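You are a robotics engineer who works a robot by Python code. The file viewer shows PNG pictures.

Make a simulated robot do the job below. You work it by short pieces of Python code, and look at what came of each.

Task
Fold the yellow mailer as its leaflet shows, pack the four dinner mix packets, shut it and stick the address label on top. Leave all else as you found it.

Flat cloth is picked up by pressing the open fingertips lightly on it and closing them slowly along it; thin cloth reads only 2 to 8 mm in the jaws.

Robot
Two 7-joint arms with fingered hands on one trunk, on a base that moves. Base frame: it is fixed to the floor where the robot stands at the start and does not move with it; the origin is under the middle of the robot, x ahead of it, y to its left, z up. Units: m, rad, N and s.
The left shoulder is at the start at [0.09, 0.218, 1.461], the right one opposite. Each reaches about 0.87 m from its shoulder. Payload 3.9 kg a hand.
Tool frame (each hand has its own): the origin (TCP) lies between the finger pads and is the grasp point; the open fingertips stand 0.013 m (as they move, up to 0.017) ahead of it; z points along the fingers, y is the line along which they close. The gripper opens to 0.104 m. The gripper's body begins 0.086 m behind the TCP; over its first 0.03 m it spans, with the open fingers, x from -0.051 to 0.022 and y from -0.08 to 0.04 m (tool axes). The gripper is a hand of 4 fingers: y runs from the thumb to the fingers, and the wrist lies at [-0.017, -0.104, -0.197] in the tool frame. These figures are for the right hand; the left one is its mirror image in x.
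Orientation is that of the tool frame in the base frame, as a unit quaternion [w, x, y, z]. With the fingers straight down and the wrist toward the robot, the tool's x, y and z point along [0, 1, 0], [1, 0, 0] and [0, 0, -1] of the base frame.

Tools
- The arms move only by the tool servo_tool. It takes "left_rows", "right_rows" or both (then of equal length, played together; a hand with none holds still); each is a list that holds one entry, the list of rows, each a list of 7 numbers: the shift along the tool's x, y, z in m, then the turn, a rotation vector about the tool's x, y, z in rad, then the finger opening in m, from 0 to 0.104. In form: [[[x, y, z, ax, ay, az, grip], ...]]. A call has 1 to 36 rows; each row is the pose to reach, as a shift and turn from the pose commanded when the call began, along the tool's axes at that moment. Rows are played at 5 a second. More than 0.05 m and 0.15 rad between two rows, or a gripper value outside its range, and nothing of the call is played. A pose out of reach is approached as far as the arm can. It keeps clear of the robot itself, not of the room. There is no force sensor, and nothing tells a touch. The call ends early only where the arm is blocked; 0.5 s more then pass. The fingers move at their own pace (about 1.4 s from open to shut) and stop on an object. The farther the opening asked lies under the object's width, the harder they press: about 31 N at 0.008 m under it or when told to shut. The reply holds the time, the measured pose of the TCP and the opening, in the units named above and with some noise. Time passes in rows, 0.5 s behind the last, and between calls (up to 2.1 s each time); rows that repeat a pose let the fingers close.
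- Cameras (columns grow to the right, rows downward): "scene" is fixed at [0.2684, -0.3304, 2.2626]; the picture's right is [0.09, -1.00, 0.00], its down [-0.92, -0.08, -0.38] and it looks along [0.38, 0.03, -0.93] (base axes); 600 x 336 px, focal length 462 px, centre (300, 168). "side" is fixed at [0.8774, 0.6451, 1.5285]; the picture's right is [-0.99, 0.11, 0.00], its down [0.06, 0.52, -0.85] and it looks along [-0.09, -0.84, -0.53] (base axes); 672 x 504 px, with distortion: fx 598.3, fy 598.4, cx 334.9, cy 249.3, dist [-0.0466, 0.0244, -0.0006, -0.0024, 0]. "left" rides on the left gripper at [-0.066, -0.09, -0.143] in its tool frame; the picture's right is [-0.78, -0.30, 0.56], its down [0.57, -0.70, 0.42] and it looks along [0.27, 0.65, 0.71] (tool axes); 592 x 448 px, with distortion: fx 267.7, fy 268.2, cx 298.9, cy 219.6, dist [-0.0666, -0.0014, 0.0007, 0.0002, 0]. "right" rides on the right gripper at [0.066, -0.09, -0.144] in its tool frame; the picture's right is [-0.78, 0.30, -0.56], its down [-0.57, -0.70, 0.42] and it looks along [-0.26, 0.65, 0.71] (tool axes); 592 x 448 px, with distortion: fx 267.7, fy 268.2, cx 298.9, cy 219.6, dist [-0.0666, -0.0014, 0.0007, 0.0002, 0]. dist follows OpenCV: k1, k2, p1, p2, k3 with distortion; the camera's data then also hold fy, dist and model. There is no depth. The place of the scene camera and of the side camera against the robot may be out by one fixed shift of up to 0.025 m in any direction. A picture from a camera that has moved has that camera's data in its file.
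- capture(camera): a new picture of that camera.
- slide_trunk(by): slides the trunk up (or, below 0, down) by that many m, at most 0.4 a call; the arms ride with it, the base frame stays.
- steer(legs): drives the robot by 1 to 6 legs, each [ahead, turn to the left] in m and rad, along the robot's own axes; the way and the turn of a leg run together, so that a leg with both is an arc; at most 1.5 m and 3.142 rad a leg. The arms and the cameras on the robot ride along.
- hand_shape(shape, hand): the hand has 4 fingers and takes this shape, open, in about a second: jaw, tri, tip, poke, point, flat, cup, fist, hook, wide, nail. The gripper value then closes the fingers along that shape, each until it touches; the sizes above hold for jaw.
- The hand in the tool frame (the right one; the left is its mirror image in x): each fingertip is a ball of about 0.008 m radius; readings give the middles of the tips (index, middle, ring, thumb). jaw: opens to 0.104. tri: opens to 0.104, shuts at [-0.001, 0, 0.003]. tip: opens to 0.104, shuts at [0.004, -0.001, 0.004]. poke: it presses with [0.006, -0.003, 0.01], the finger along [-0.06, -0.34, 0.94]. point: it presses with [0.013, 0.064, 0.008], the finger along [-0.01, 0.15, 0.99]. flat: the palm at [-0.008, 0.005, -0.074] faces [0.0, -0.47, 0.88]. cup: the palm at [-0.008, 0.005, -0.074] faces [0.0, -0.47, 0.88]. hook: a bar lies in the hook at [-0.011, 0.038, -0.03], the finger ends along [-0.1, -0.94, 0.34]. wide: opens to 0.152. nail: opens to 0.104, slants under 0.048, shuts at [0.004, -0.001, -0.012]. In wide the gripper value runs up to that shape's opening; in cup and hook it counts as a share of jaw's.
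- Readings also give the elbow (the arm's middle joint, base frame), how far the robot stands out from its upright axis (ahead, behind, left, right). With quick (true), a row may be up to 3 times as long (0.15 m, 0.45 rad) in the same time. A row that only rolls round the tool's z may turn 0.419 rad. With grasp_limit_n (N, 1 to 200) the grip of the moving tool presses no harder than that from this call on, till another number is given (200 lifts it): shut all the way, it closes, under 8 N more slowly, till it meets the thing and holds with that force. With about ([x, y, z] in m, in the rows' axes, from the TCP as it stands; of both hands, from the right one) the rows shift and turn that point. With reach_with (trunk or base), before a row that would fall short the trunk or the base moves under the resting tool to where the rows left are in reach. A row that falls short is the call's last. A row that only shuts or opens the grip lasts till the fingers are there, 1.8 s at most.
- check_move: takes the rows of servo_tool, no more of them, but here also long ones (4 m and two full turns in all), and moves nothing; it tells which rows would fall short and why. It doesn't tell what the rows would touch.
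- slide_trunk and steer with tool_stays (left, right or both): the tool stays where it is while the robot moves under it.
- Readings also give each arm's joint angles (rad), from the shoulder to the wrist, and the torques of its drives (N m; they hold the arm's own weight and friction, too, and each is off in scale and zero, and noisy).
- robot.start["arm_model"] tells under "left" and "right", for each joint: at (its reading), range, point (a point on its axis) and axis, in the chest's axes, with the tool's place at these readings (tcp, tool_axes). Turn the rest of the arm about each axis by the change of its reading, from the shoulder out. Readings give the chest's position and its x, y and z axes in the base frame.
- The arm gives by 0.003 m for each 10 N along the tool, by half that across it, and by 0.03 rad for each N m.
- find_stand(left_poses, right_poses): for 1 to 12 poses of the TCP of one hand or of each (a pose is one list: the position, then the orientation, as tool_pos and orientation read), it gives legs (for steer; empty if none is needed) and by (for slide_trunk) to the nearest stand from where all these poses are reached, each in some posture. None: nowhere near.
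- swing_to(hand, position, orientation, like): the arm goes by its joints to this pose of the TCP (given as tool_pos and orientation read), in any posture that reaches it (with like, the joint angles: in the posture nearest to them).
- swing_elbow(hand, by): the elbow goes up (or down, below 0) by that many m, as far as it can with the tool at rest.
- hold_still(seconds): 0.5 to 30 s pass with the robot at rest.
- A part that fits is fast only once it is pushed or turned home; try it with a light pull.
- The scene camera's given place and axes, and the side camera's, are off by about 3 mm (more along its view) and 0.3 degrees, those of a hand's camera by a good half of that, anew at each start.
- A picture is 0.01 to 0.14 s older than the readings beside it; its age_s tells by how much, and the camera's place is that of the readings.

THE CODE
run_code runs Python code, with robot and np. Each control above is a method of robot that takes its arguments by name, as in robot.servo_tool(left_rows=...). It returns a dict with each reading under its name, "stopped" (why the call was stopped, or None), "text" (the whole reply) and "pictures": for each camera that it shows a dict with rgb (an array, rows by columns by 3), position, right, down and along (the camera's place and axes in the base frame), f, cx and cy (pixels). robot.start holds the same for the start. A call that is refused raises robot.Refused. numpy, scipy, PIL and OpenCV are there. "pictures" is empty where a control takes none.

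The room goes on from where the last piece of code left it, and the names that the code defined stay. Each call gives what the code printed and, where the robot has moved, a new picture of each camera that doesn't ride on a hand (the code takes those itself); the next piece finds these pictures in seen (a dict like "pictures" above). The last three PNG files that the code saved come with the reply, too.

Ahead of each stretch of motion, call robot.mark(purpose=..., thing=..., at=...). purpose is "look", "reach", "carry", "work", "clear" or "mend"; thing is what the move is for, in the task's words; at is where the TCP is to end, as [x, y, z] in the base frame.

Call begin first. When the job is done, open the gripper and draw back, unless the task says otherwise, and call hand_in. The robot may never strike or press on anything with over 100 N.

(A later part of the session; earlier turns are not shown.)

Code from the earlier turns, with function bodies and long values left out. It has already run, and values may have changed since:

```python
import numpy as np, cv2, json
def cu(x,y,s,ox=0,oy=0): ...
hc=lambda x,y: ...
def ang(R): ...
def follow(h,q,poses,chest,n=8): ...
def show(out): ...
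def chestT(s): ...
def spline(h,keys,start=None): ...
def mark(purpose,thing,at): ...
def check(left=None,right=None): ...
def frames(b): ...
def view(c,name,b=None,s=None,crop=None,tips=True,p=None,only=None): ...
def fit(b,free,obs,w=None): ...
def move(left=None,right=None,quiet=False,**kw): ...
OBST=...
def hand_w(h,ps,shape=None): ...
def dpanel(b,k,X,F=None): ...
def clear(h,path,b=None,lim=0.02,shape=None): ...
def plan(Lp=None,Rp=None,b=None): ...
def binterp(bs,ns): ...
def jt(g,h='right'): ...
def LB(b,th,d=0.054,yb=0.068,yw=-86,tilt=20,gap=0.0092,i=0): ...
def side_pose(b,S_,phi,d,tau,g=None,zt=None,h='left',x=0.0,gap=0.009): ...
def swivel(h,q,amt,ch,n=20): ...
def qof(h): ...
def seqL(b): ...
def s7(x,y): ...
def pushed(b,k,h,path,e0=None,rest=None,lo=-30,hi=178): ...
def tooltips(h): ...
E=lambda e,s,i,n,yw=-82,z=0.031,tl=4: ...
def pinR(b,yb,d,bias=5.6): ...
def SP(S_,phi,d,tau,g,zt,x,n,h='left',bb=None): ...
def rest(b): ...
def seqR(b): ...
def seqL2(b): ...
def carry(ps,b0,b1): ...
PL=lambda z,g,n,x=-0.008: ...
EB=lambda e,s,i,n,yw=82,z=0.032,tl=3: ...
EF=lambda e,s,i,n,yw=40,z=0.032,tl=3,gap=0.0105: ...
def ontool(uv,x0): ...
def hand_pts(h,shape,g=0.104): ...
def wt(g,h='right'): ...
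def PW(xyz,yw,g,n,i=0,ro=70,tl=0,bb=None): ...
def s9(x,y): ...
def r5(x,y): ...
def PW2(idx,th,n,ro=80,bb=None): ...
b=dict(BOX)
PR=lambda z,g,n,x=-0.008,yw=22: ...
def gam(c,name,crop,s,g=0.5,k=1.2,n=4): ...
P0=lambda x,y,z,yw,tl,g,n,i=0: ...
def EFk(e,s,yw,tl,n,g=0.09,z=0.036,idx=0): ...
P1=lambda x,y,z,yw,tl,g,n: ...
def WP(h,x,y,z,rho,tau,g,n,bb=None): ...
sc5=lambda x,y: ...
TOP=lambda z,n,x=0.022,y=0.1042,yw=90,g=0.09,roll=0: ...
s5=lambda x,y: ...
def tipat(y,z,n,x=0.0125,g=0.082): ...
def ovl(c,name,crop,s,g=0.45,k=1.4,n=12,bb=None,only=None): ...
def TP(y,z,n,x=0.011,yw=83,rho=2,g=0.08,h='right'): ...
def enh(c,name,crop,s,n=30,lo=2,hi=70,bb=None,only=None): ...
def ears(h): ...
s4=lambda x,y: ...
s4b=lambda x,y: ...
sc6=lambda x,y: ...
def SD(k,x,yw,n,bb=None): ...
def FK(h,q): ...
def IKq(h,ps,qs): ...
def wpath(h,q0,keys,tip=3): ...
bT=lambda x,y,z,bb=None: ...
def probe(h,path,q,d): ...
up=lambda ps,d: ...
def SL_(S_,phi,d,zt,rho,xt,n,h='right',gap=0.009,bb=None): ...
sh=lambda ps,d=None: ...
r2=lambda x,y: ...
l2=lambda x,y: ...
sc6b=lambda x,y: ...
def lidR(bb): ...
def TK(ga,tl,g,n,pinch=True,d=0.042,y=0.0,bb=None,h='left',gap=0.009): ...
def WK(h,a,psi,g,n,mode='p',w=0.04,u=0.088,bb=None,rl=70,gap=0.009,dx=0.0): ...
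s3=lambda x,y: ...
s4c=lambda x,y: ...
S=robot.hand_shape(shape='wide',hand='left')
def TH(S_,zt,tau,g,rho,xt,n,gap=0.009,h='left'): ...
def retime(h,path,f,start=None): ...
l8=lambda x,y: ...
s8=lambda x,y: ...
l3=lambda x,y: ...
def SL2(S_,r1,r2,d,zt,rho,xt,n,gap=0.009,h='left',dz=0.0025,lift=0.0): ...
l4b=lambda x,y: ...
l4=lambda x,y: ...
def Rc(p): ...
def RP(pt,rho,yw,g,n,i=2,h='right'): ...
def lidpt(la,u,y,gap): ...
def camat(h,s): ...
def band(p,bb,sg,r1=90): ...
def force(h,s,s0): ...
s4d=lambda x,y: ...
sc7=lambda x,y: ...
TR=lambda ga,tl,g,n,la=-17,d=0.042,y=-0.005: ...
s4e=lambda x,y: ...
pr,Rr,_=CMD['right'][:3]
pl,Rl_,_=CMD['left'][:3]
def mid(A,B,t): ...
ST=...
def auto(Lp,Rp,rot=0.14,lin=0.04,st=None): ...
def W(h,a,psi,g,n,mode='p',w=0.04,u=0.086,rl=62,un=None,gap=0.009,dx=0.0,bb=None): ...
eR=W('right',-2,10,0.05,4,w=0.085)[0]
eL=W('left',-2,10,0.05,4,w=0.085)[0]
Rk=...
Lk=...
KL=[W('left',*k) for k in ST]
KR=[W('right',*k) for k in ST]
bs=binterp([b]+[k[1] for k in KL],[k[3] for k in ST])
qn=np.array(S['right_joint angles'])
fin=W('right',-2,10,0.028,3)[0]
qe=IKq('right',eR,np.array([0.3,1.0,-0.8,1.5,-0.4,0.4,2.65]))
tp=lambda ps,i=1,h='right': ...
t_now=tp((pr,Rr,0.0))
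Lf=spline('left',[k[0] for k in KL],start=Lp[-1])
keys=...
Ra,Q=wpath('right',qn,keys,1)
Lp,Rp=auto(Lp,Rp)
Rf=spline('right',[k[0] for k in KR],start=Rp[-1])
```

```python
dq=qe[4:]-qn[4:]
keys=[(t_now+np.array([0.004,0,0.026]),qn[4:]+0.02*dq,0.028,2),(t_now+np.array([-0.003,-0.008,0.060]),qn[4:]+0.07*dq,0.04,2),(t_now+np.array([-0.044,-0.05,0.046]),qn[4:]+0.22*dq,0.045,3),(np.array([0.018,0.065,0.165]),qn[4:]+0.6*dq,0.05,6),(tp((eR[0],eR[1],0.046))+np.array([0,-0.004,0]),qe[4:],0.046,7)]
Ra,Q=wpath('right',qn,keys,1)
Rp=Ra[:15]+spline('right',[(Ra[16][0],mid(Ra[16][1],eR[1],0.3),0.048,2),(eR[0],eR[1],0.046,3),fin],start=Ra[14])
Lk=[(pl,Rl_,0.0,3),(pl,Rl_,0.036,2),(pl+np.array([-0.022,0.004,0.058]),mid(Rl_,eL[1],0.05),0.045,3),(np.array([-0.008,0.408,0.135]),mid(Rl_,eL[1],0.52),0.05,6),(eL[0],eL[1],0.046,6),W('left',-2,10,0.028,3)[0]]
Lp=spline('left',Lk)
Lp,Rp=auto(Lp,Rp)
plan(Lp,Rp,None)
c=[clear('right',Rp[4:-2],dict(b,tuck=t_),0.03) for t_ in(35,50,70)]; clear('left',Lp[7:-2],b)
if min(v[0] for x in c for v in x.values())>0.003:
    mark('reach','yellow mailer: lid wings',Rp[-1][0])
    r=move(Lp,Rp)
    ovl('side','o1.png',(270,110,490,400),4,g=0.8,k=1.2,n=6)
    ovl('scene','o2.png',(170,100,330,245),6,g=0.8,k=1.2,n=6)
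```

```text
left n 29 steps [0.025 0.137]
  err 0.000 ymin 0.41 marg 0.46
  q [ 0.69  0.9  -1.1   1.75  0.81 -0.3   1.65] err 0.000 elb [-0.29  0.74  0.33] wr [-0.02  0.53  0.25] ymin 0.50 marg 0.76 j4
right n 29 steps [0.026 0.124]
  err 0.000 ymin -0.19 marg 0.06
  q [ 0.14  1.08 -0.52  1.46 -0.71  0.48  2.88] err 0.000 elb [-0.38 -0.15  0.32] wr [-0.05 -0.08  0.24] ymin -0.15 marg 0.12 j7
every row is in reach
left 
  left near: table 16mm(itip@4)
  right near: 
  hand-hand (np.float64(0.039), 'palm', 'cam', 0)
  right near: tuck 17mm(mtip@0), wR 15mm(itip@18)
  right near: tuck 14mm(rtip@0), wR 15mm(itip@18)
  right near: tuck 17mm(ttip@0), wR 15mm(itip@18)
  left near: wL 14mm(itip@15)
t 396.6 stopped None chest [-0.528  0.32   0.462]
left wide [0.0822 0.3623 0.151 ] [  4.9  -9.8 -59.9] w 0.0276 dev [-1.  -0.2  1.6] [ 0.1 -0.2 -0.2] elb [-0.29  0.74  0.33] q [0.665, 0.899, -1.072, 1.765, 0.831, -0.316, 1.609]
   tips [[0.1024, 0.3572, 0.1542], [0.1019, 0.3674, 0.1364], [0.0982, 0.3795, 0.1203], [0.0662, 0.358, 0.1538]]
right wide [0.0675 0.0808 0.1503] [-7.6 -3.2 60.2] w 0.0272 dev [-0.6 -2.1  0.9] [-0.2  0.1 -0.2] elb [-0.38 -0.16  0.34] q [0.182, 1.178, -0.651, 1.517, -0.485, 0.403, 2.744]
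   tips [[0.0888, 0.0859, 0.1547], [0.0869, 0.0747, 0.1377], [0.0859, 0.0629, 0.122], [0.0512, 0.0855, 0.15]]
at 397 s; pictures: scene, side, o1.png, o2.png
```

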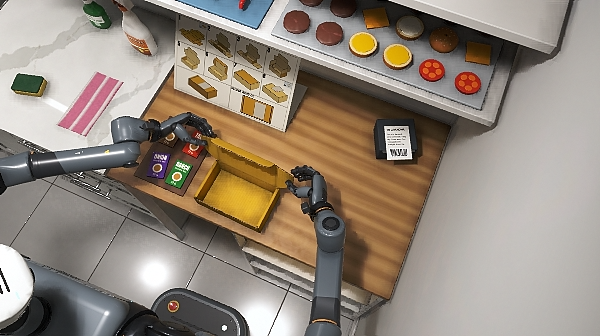

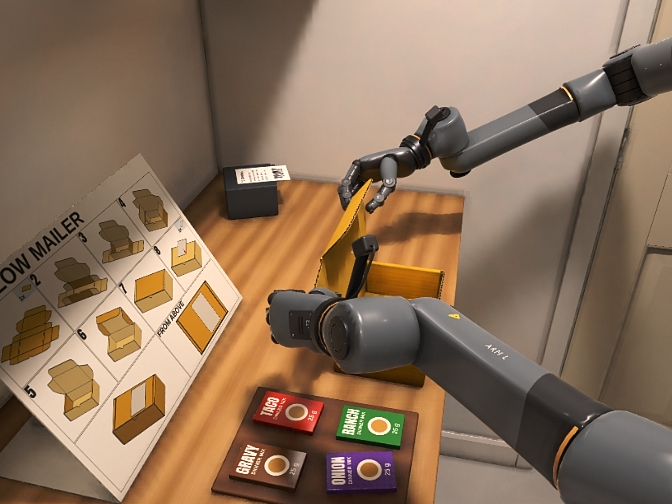

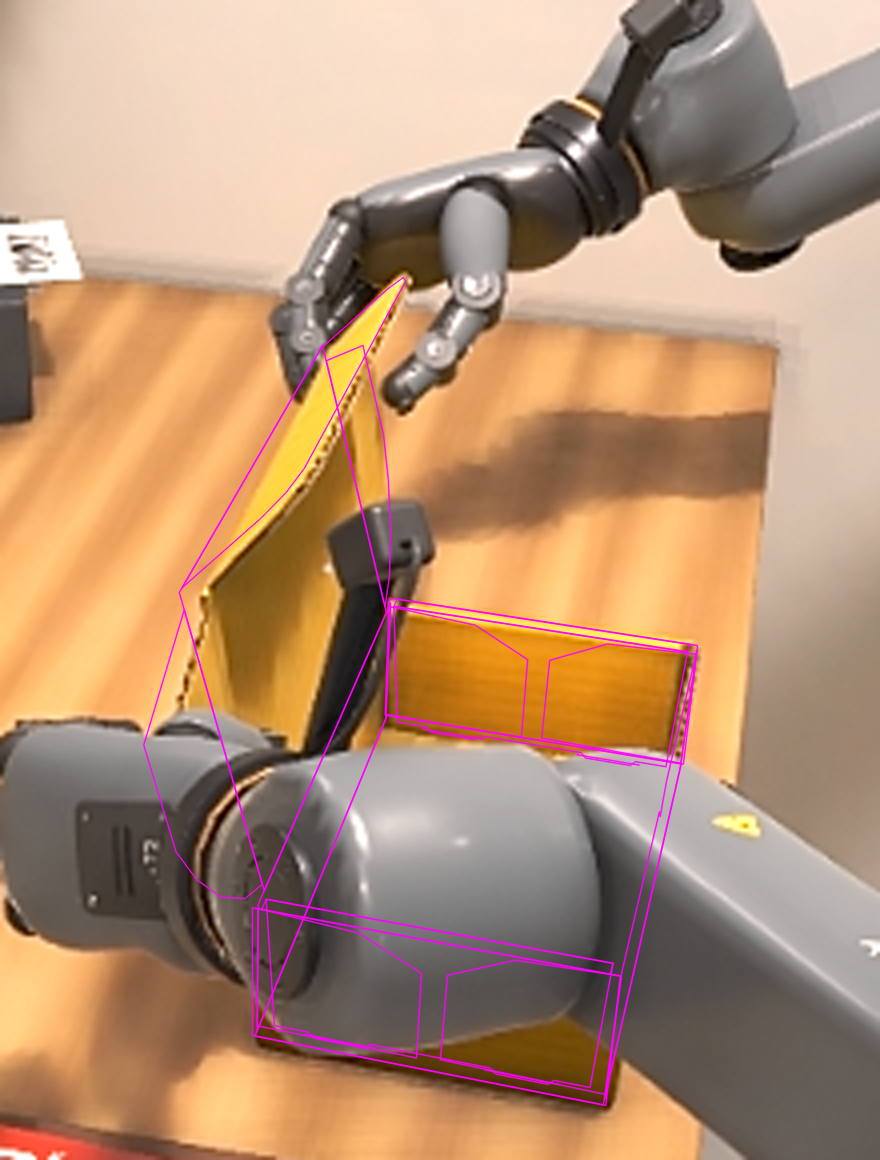

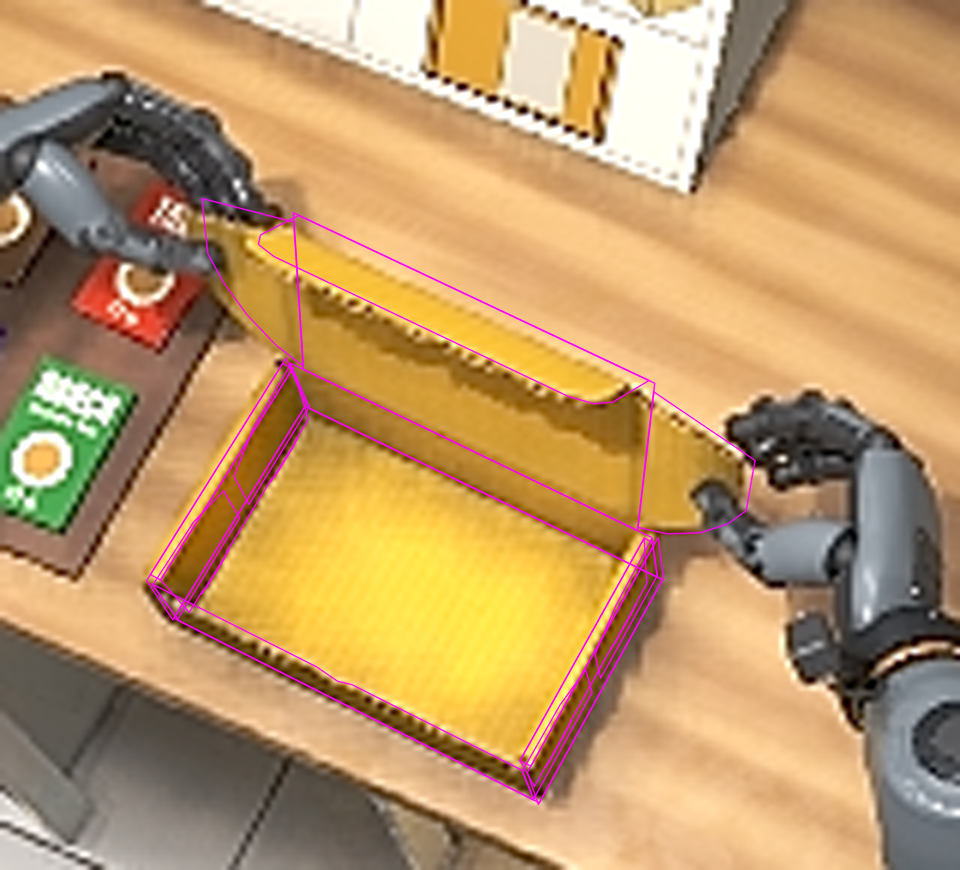

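```python
s4f=lambda x,y: cu(x,y,4,270,110); sc6c=lambda x,y: cu(x,y,6,170,100)
fit(b,['x','y','yaw','lid','tuck'],[('side','lid',(0.258,0.097),s4f(206,594)),('side','tuck',(0.316,-0.076),s4f(410,279)),('side','tuck',(0.316,0.076),s4f(318,470)),('side','SR',(-0.0675,-0.171),s4f(697,648)),('side','SL',(-0.0675,0.108),s4f(606,1103)),('side','SL',(0.0675,0.108),s4f(258,1045)),
 ('scene','lid',(0.258,-0.097),sc6c(641,386)),('scene','SL',(-0.0675,0.171),sc6c(147,581)),('scene','SR',(-0.0675,-0.108),sc6c(536,799)),('scene','wR',(0.232,-0.151),sc6c(744,466))])
view('left','o1.png',b,2); view('right','o2.png',b,2)
```

```text
{'x': -0.0124, 'y': 0.2296, 'yaw': -2.2, 'lid': -11.0, 'tuck': 49.2} res [1.6 0.8 0.9 0.7 1.3 0.8 0.4 0.9 0.4 0.7]
at 397 s; pictures: o1.png, o2.png
```

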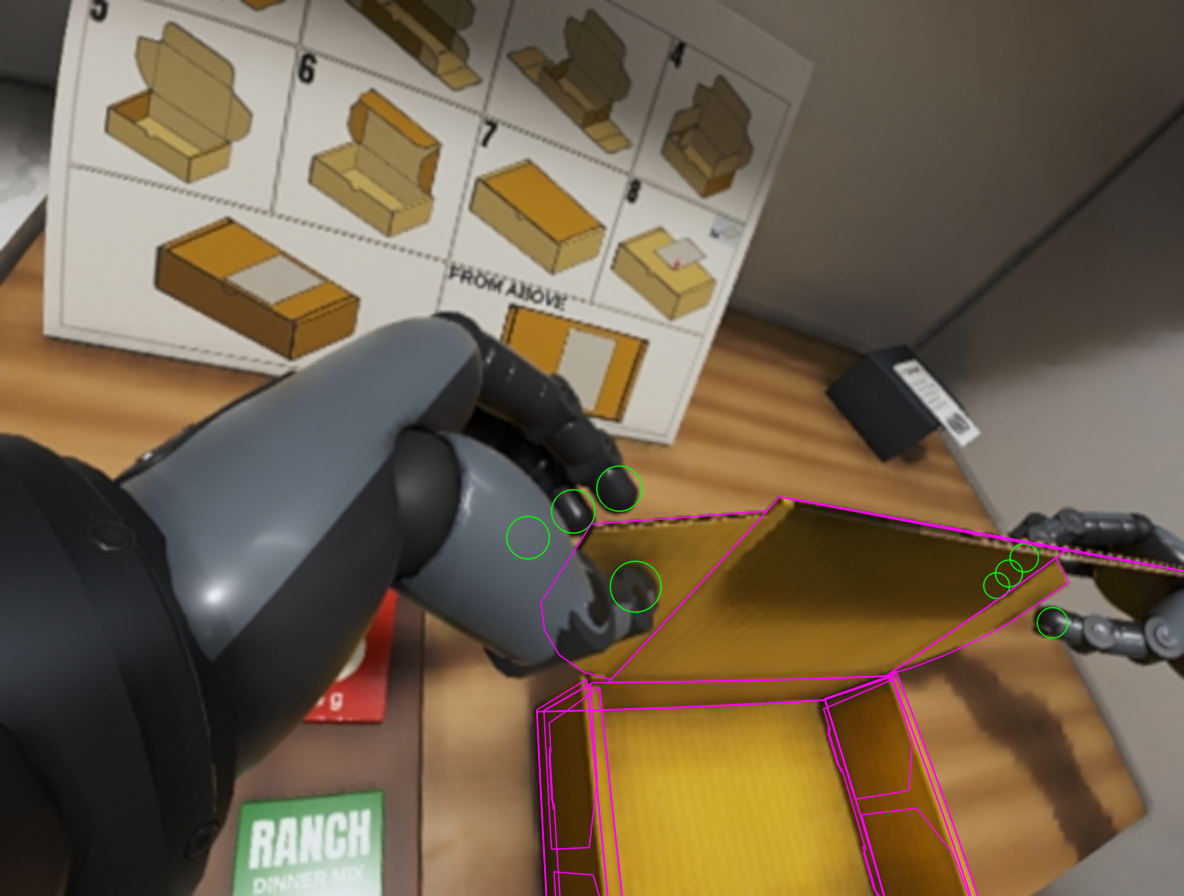

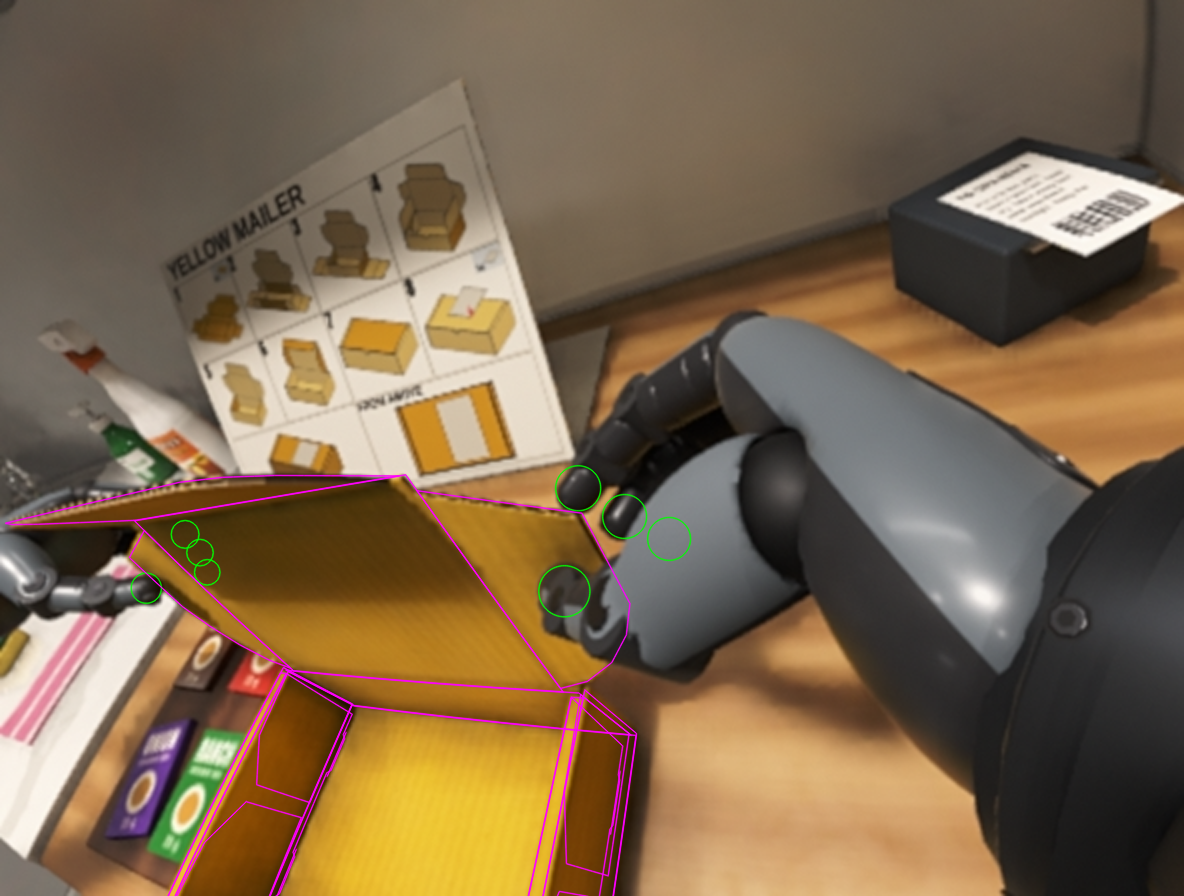

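```python
fit(b,['x','y','yaw','lid','tuck','wL','wR'],[('side','lid',(0.258,0.097),s4f(206,594)),('side','tuck',(0.316,-0.076),s4f(410,279)),('side','tuck',(0.316,0.076),s4f(318,470)),('side','SR',(-0.0675,-0.171),s4f(697,648)),('side','SL',(-0.0675,0.108),s4f(606,1103)),
 ('scene','lid',(0.258,-0.097),sc6c(641,386)),('scene','SL',(-0.0675,0.171),sc6c(147,581)),('scene','SR',(-0.0675,-0.108),sc6c(536,799)),('scene','wR',(0.232,-0.151),sc6c(744,466)),
 ('left','lid',(0.258,0.097),hc(782,501)),('left','wL',(0.232,0.151),hc(590,527)),('left','SR',(0.0675,-0.171),hc(900,675)),('left','SL',(0.0675,0.171),hc(582,681)),('right','lid',(0.258,-0.097),hc(403,478)),('right','wR',(0.232,-0.151),hc(584,515)),('right','SR',(0.0675,-0.171),hc(588,693)),('right','SL',(0.0675,0.171),hc(284,672))])
ST=[(-2,10,0.0,3,'p',0.037),(25,26,0,3,'p',0.037),(52,40,0,3,'p',0.037),(78,48,0,3,'p',0.037),(98,48,0.03,2,'f',0.037),(120,47,0.05,3,'f',0.037)]
KL=[W('left',*k) for k in ST]; KR=[W('right',*k) for k in ST]
Lf=spline('left',[k[0] for k in KL]); Rf=spline('right',[k[0] for k in KR]); bs=binterp([b]+[k[1] for k in KL],[k[3] for k in ST])
plan(Lf,Rf,bs); print([round(x[2],4) for x in Lf])
for h,P_ in(('left',Lf),('right',Rf)):
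    for j in (11,13,16):
        N_,X_,r_=hand_w(h,P_[j]); k_='wL' if h=='left' else 'wR'; d_=dpanel(bs[j],k_,X_,frames(bs[j]))-r_; o_=np.argsort(d_)[:6]; print(h,j,[(N_[i],round(d_[i]*1000)) for i in o_])
```

```text
{'x': -0.0135, 'y': 0.2293, 'yaw': -2.3, 'lid': -10.8, 'tuck': 47.7, 'wL': -2.2, 'wR': -3.0} res [0.8 1.2 1.6 0.4 1.8 1.  1.  0.8 0.4 0.4 1.2 1.2 2.5 0.4 0.9 1.7 1.8]
left n 17 steps [0.014 0.113]
  err 0.000 ymin 0.35 marg 0.58
  q [ 0.1   0.23 -0.89  1.89 -0.58 -1.07  2.18] err 0.000 elb [-0.42  0.59  0.18] wr [-0.18  0.36  0.26] ymin 0.35 marg 0.62 j4
right n 17 steps [0.014 0.115]
  err 0.000 ymin -0.17 marg 0.18
  q [ 0.01  1.12 -0.83  2.15 -0.54 -0.86  2.73] err 0.000 elb [-0.42 -0.15  0.32] wr [-0.2   0.11  0.24] ymin -0.15 marg 0.27 j7
every row is in reach
left 
  left near: wL -5mm(itip@11)
  right near: wR -6mm(itip@11)
  hand-hand (np.float64(0.078), 'ttip', 'ttip', 16)
[0.0207, 0.0073, 0.0, 0.0, 0.0, 0.0, 0.0, 0.0, 0.0, 0.0, 0.0, 0.0, 0.0126, 0.03, 0.0394, 0.0469, 0.05]
left 11 [('itip', -5), ('ttip', -3), ('mtip', 1), ('td', 6), ('rtip', 8), ('id', 17)]
left 13 [('itip', 0), ('mtip', 8), ('ttip', 17), ('rtip', 19), ('id', 20), ('md', 29)]
left 16 [('itip', 0), ('mtip', 9), ('id', 19), ('rtip', 23), ('md', 29), ('ipip', 38)]
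right 11 [('itip', -6), ('ttip', -3), ('mtip', 1), ('td', 6), ('rtip', 11), ('id', 14)]
right 13 [('itip', 0), ('mtip', 9), ('ttip', 16), ('id', 19), ('rtip', 22), ('md', 29)]
right 16 [('itip', 0), ('mtip', 10), ('id', 18), ('rtip', 24), ('md', 29), ('ipip', 37)]
at 397 s; pictures: scene, side
```

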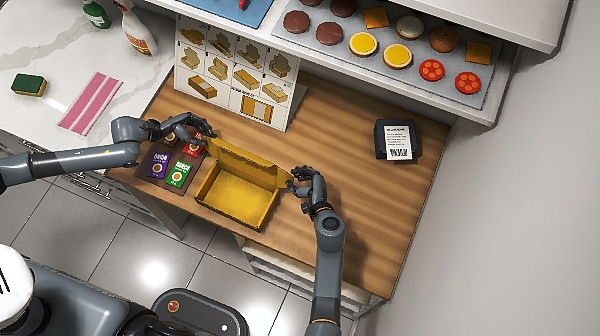

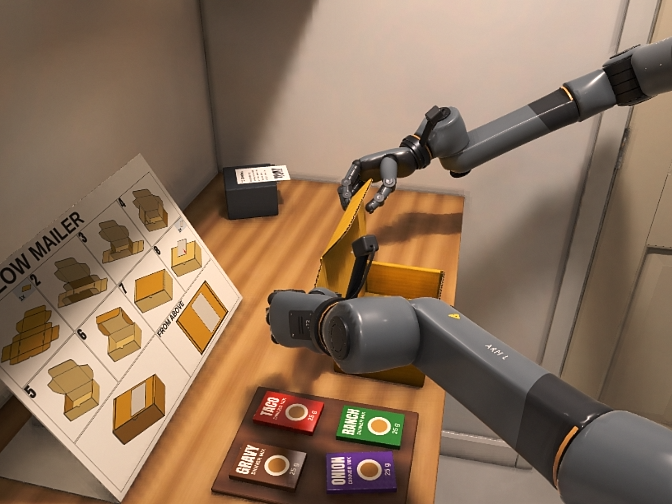

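```python
ST=[(-2,10,0.0,3,'p',0.037),(24,26,0,3,'p',0.037),(49,40,0,3,'p',0.037),(72,48,0,3,'p',0.037),(94,48,0.03,2,'f',0.037),(122,47,0.05,3,'f',0.036)]
KL=[W('left',*k) for k in ST]; KR=[W('right',*k) for k in ST]
Lf=spline('left',[k[0] for k in KL]); Rf=spline('right',[k[0] for k in KR])
mark('work','yellow mailer: lid wings',Rf[-1][0])
r=move(Lf,Rf,grasp_limit_n=20)
b.update(wL=118,wR=118)
view('left','o1.png',b,2); view('right','o2.png',b,2)
ovl('scene','o3.png',(170,100,330,245),6,g=0.8,k=1.2,n=6)
```

```text
t 400.6 stopped None chest [-0.528  0.318  0.462]
left wide [0.005  0.297  0.1506] [ 42.6  -3.6 -54.5] w 0.0461 dev [-1.7  0.4 -1.8] [ 0.2 -0.2 -0.2] elb [-0.42  0.6   0.18] q [0.103, 0.25, -0.895, 1.901, -0.578, -1.07, 2.19]
   tips [[0.0346, 0.3124, 0.1549], [0.027, 0.3212, 0.1372], [0.0151, 0.3312, 0.1225], [-0.018, 0.2721, 0.1508]]
right wide [-0.0011  0.1584  0.1505] [-42.9   2.5  54.1] w 0.0486 dev [-1.4  0.6  1.8] [-0.2  0.4 -0.1] elb [-0.44 -0.13  0.28] q [-0.101, 0.967, -0.695, 2.157, -0.504, -0.829, 2.527]
   tips [[0.0319, 0.1379, 0.1582], [0.0217, 0.1339, 0.1397], [0.0105, 0.1224, 0.1257], [-0.0245, 0.1834, 0.1473]]
at 401 s; pictures: scene, side, o1.png, o2.png, o3.png
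```

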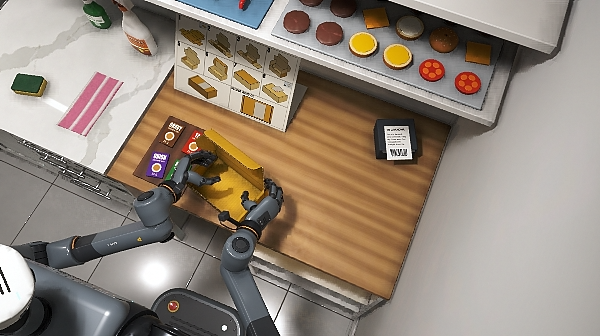

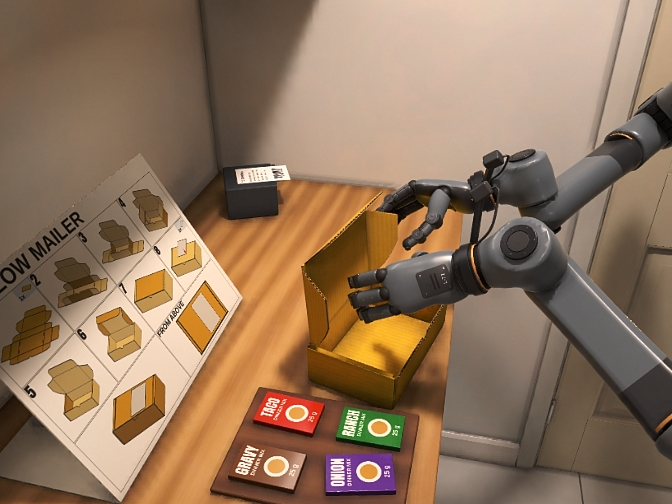

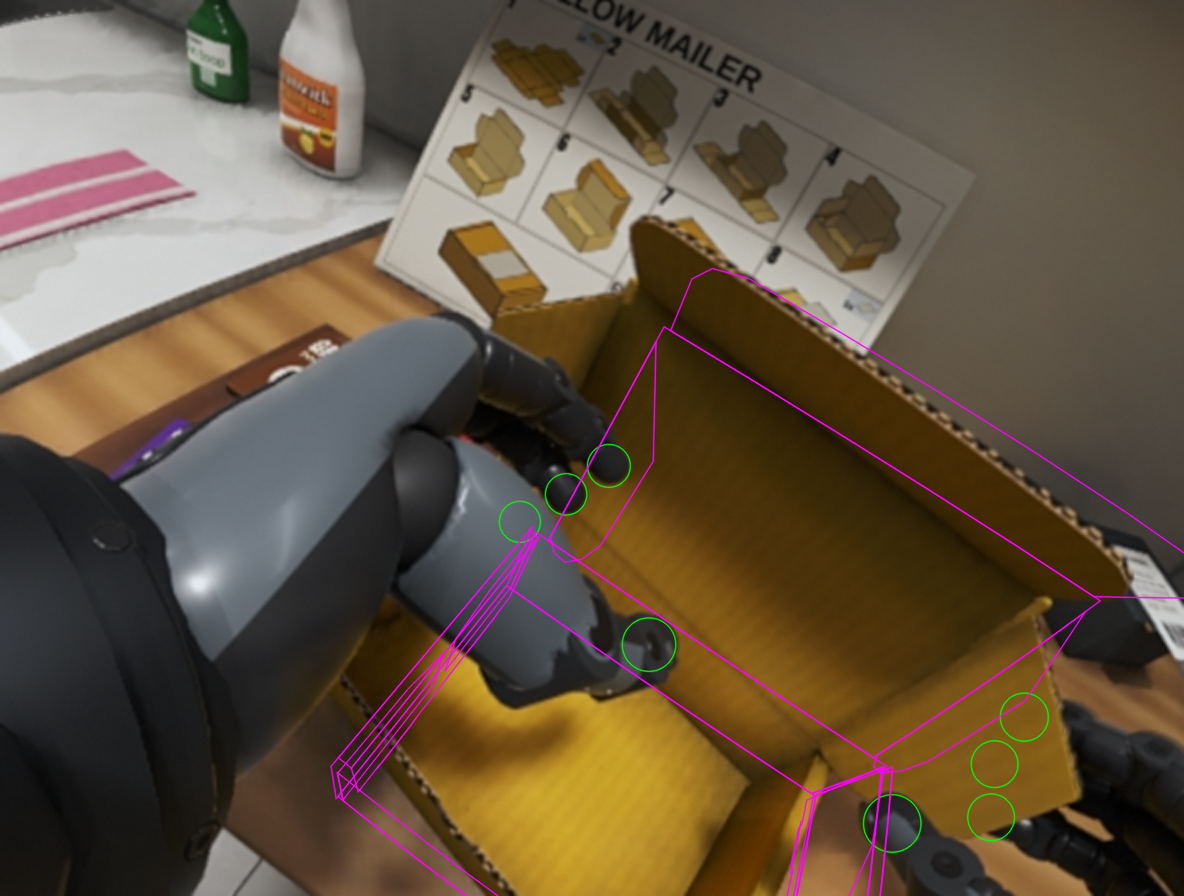

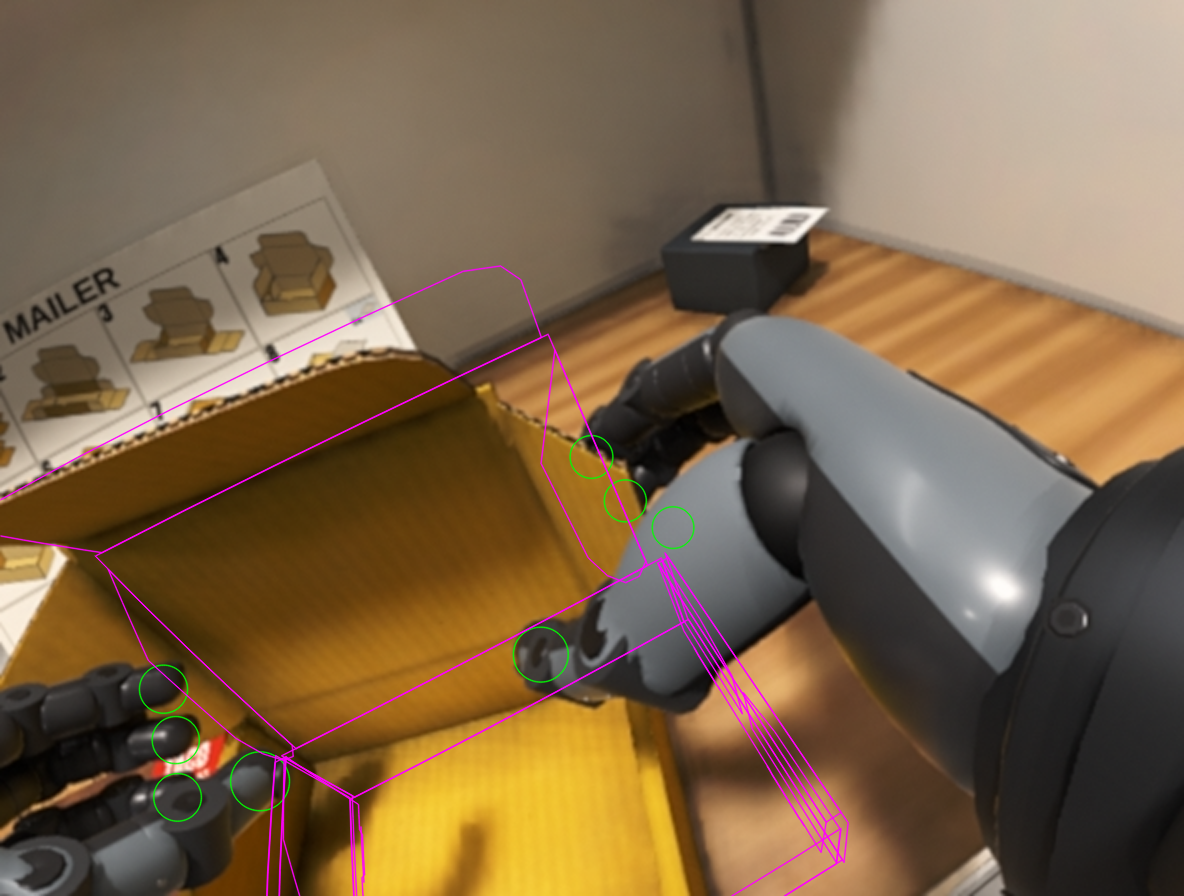

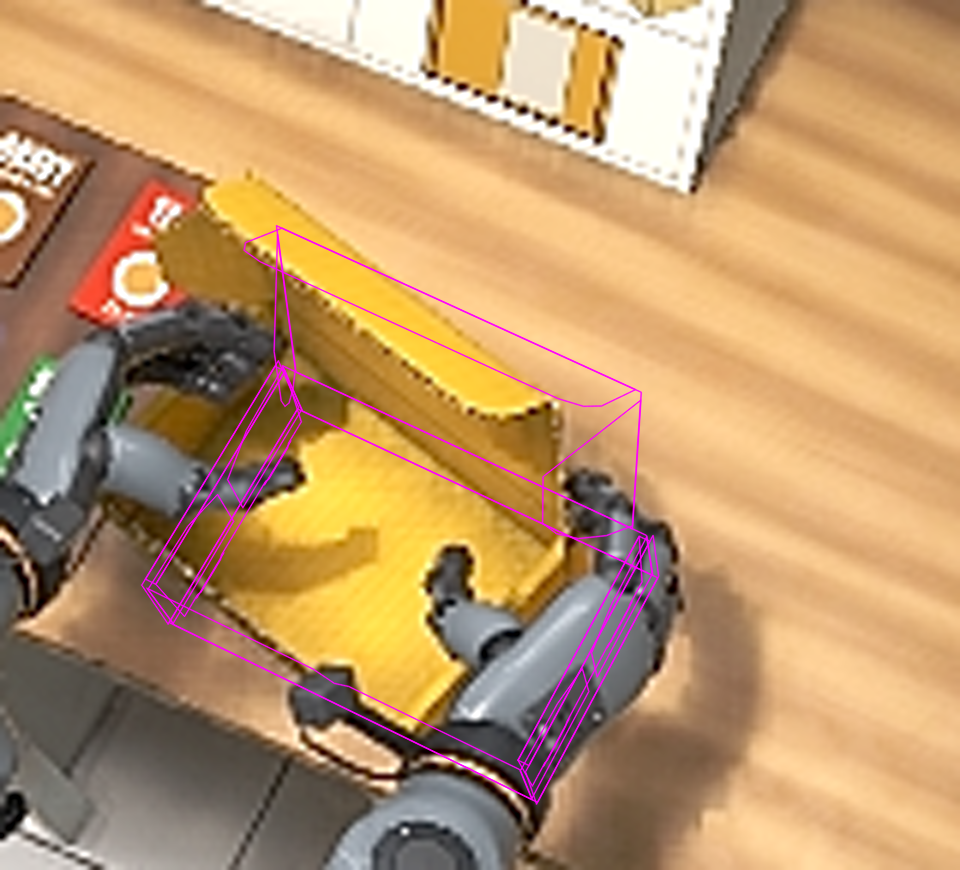

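```python
gam('side','o1.png',(200,170,470,504),3,g=0.8,k=1.2,n=6)
gam('scene','o2.png',(130,100,300,245),6,g=0.8,k=1.2,n=6)
```

```text
at 401 s; pictures: o1.png, o2.png
```

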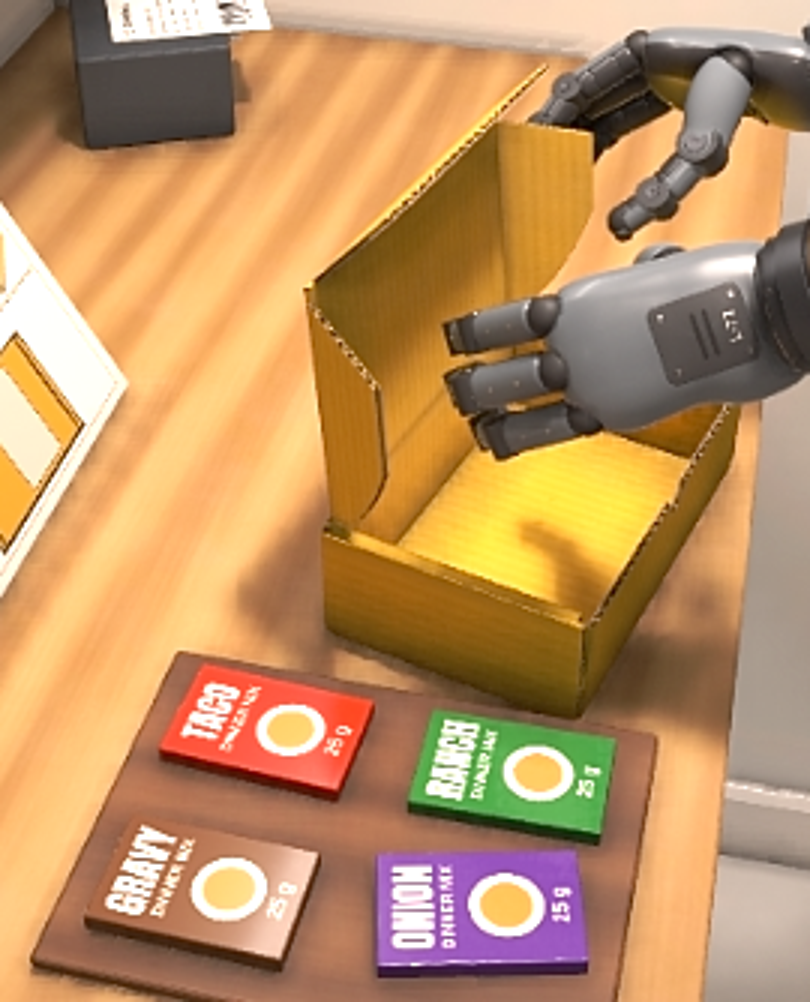

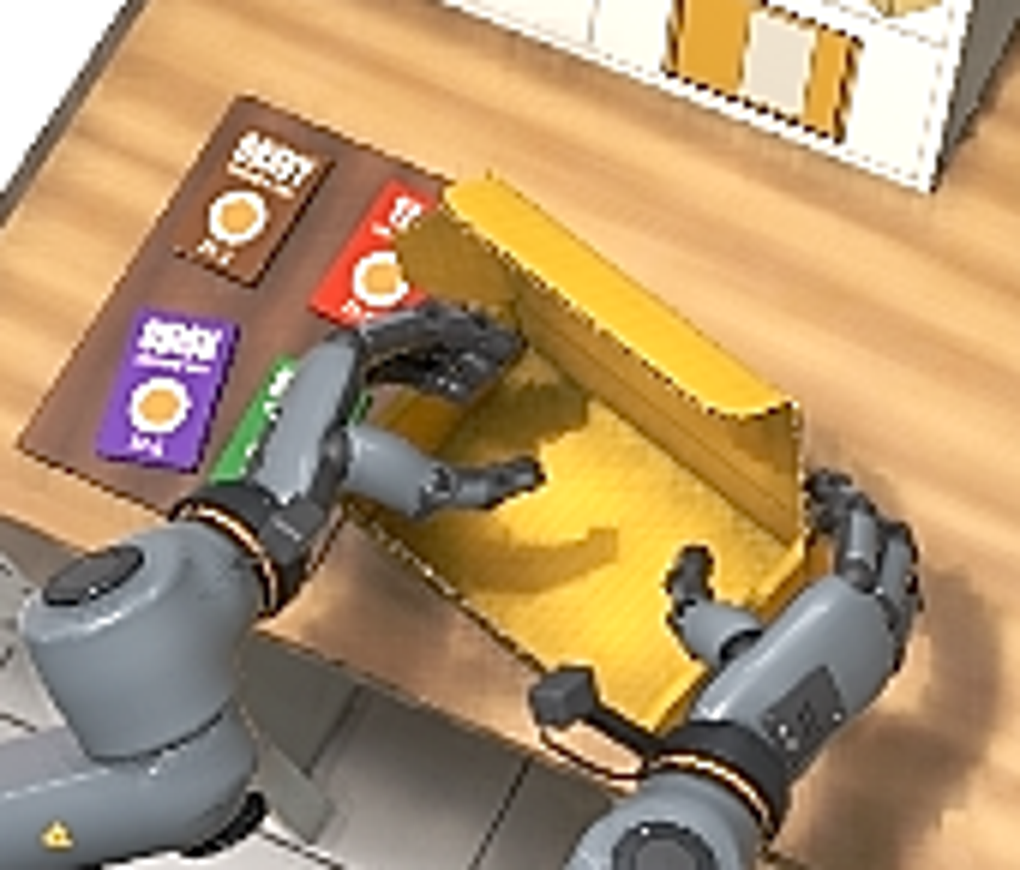

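```python
s3b=lambda x,y: cu(x,y,3,200,170); sc6d=lambda x,y: cu(x,y,6,130,100)
b.update(yaw=-16,y=0.27,x=0.0,wL=50,wR=55)
fit(b,['x','y','yaw','lid','tuck','wL','wR'],[('side','lid',(0.258,0.097),s3b(309,290)),('side','tuck',(0.316,-0.076),s3b(545,67)),('side','SL',(-0.0675,0.108),s3b(579,715)),('side','SL',(0.0675,0.108),s3b(327,630)),('side','SL',(0.0675,0.171),s3b(324,531)),('side','SL',(-0.0675,0.171),s3b(582,625)),('side','wL',(0.232,0.151),s3b(379,388)),('side','wR',(0.232,-0.151),s3b(592,133)),('side','wL',(0.188,0.151),s3b(384,470)),
 ('scene','lid',(0.258,-0.097),sc6d(797,400)),('scene','lid',(0.258,0.097),sc6d(487,175)),
 ('left','lid',(0.258,0.097),hc(634,280)),('left','wL',(0.232,0.151),hc(494,314)),('left','lid',(0.258,-0.097),hc(1048,600)),('left','wR',(0.232,-0.151),hc(1080,795)),('right','lid',(0.258,-0.097),hc(490,385)),('right','wR',(0.232,-0.151),hc(622,462))])
view('left','o1.png',b,2); view('right','o2.png',b,2); ovl('side','o3.png',(200,170,470,504),3,g=0.8,k=1.2,n=4)
print([bT(x,y,0).round(3) for x in(-0.068,0.068) for y in(-0.109,0.109)], OBST)
```

```text
{'x': -0.0008, 'y': 0.2724, 'yaw': -14.4, 'lid': -6.1, 'tuck': 48.8, 'wL': 62.0, 'wR': 46.9} res [1.  0.4 1.5 1.4 0.6 1.4 0.2 1.4 1.5 1.  0.7 1.3 1.2 0.7 0.5 0.2 3.4]
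[array([-0.094,  0.184,  0.   ]), array([-0.04 ,  0.395,  0.   ]), array([0.038, 0.15 , 0.   ]), array([0.092, 0.361, 0.   ])] {'table': ((0.195, 0.6, -0.02), (0.305, 0.9, 0.02)), 'wall': ((0, -0.4, 0), (2, 0.1, 2)), 'printer': ((0.365, -0.14, 0.037), (0.053, 0.056, 0.037), array([[ 0.90630779, -0.42261826,  0.        ],
       [ 0.42261826,  0.90630779,  0.        ],
       [ 0.        ,  0.        ,  1.        ]])), 'leaflet': (array([0.32461892, 0.39      , 0.14500925]), (0.003, 0.2, 0.16), array([[ 0.90630779,  0.        ,  0.42261826],
       [ 0.        ,  1.        ,  0.        ],
       [-0.42261826,  0.        ,  0.90630779]])), 'board': ((0.04, 0.49, 0.008), (0.115, 0.09, 0.009)), 'shelf': ((0.35, 0.4, 0.58), (0.17, 0.8, 0.03))}
at 401 s; pictures: o1.png, o2.png, o3.png
```

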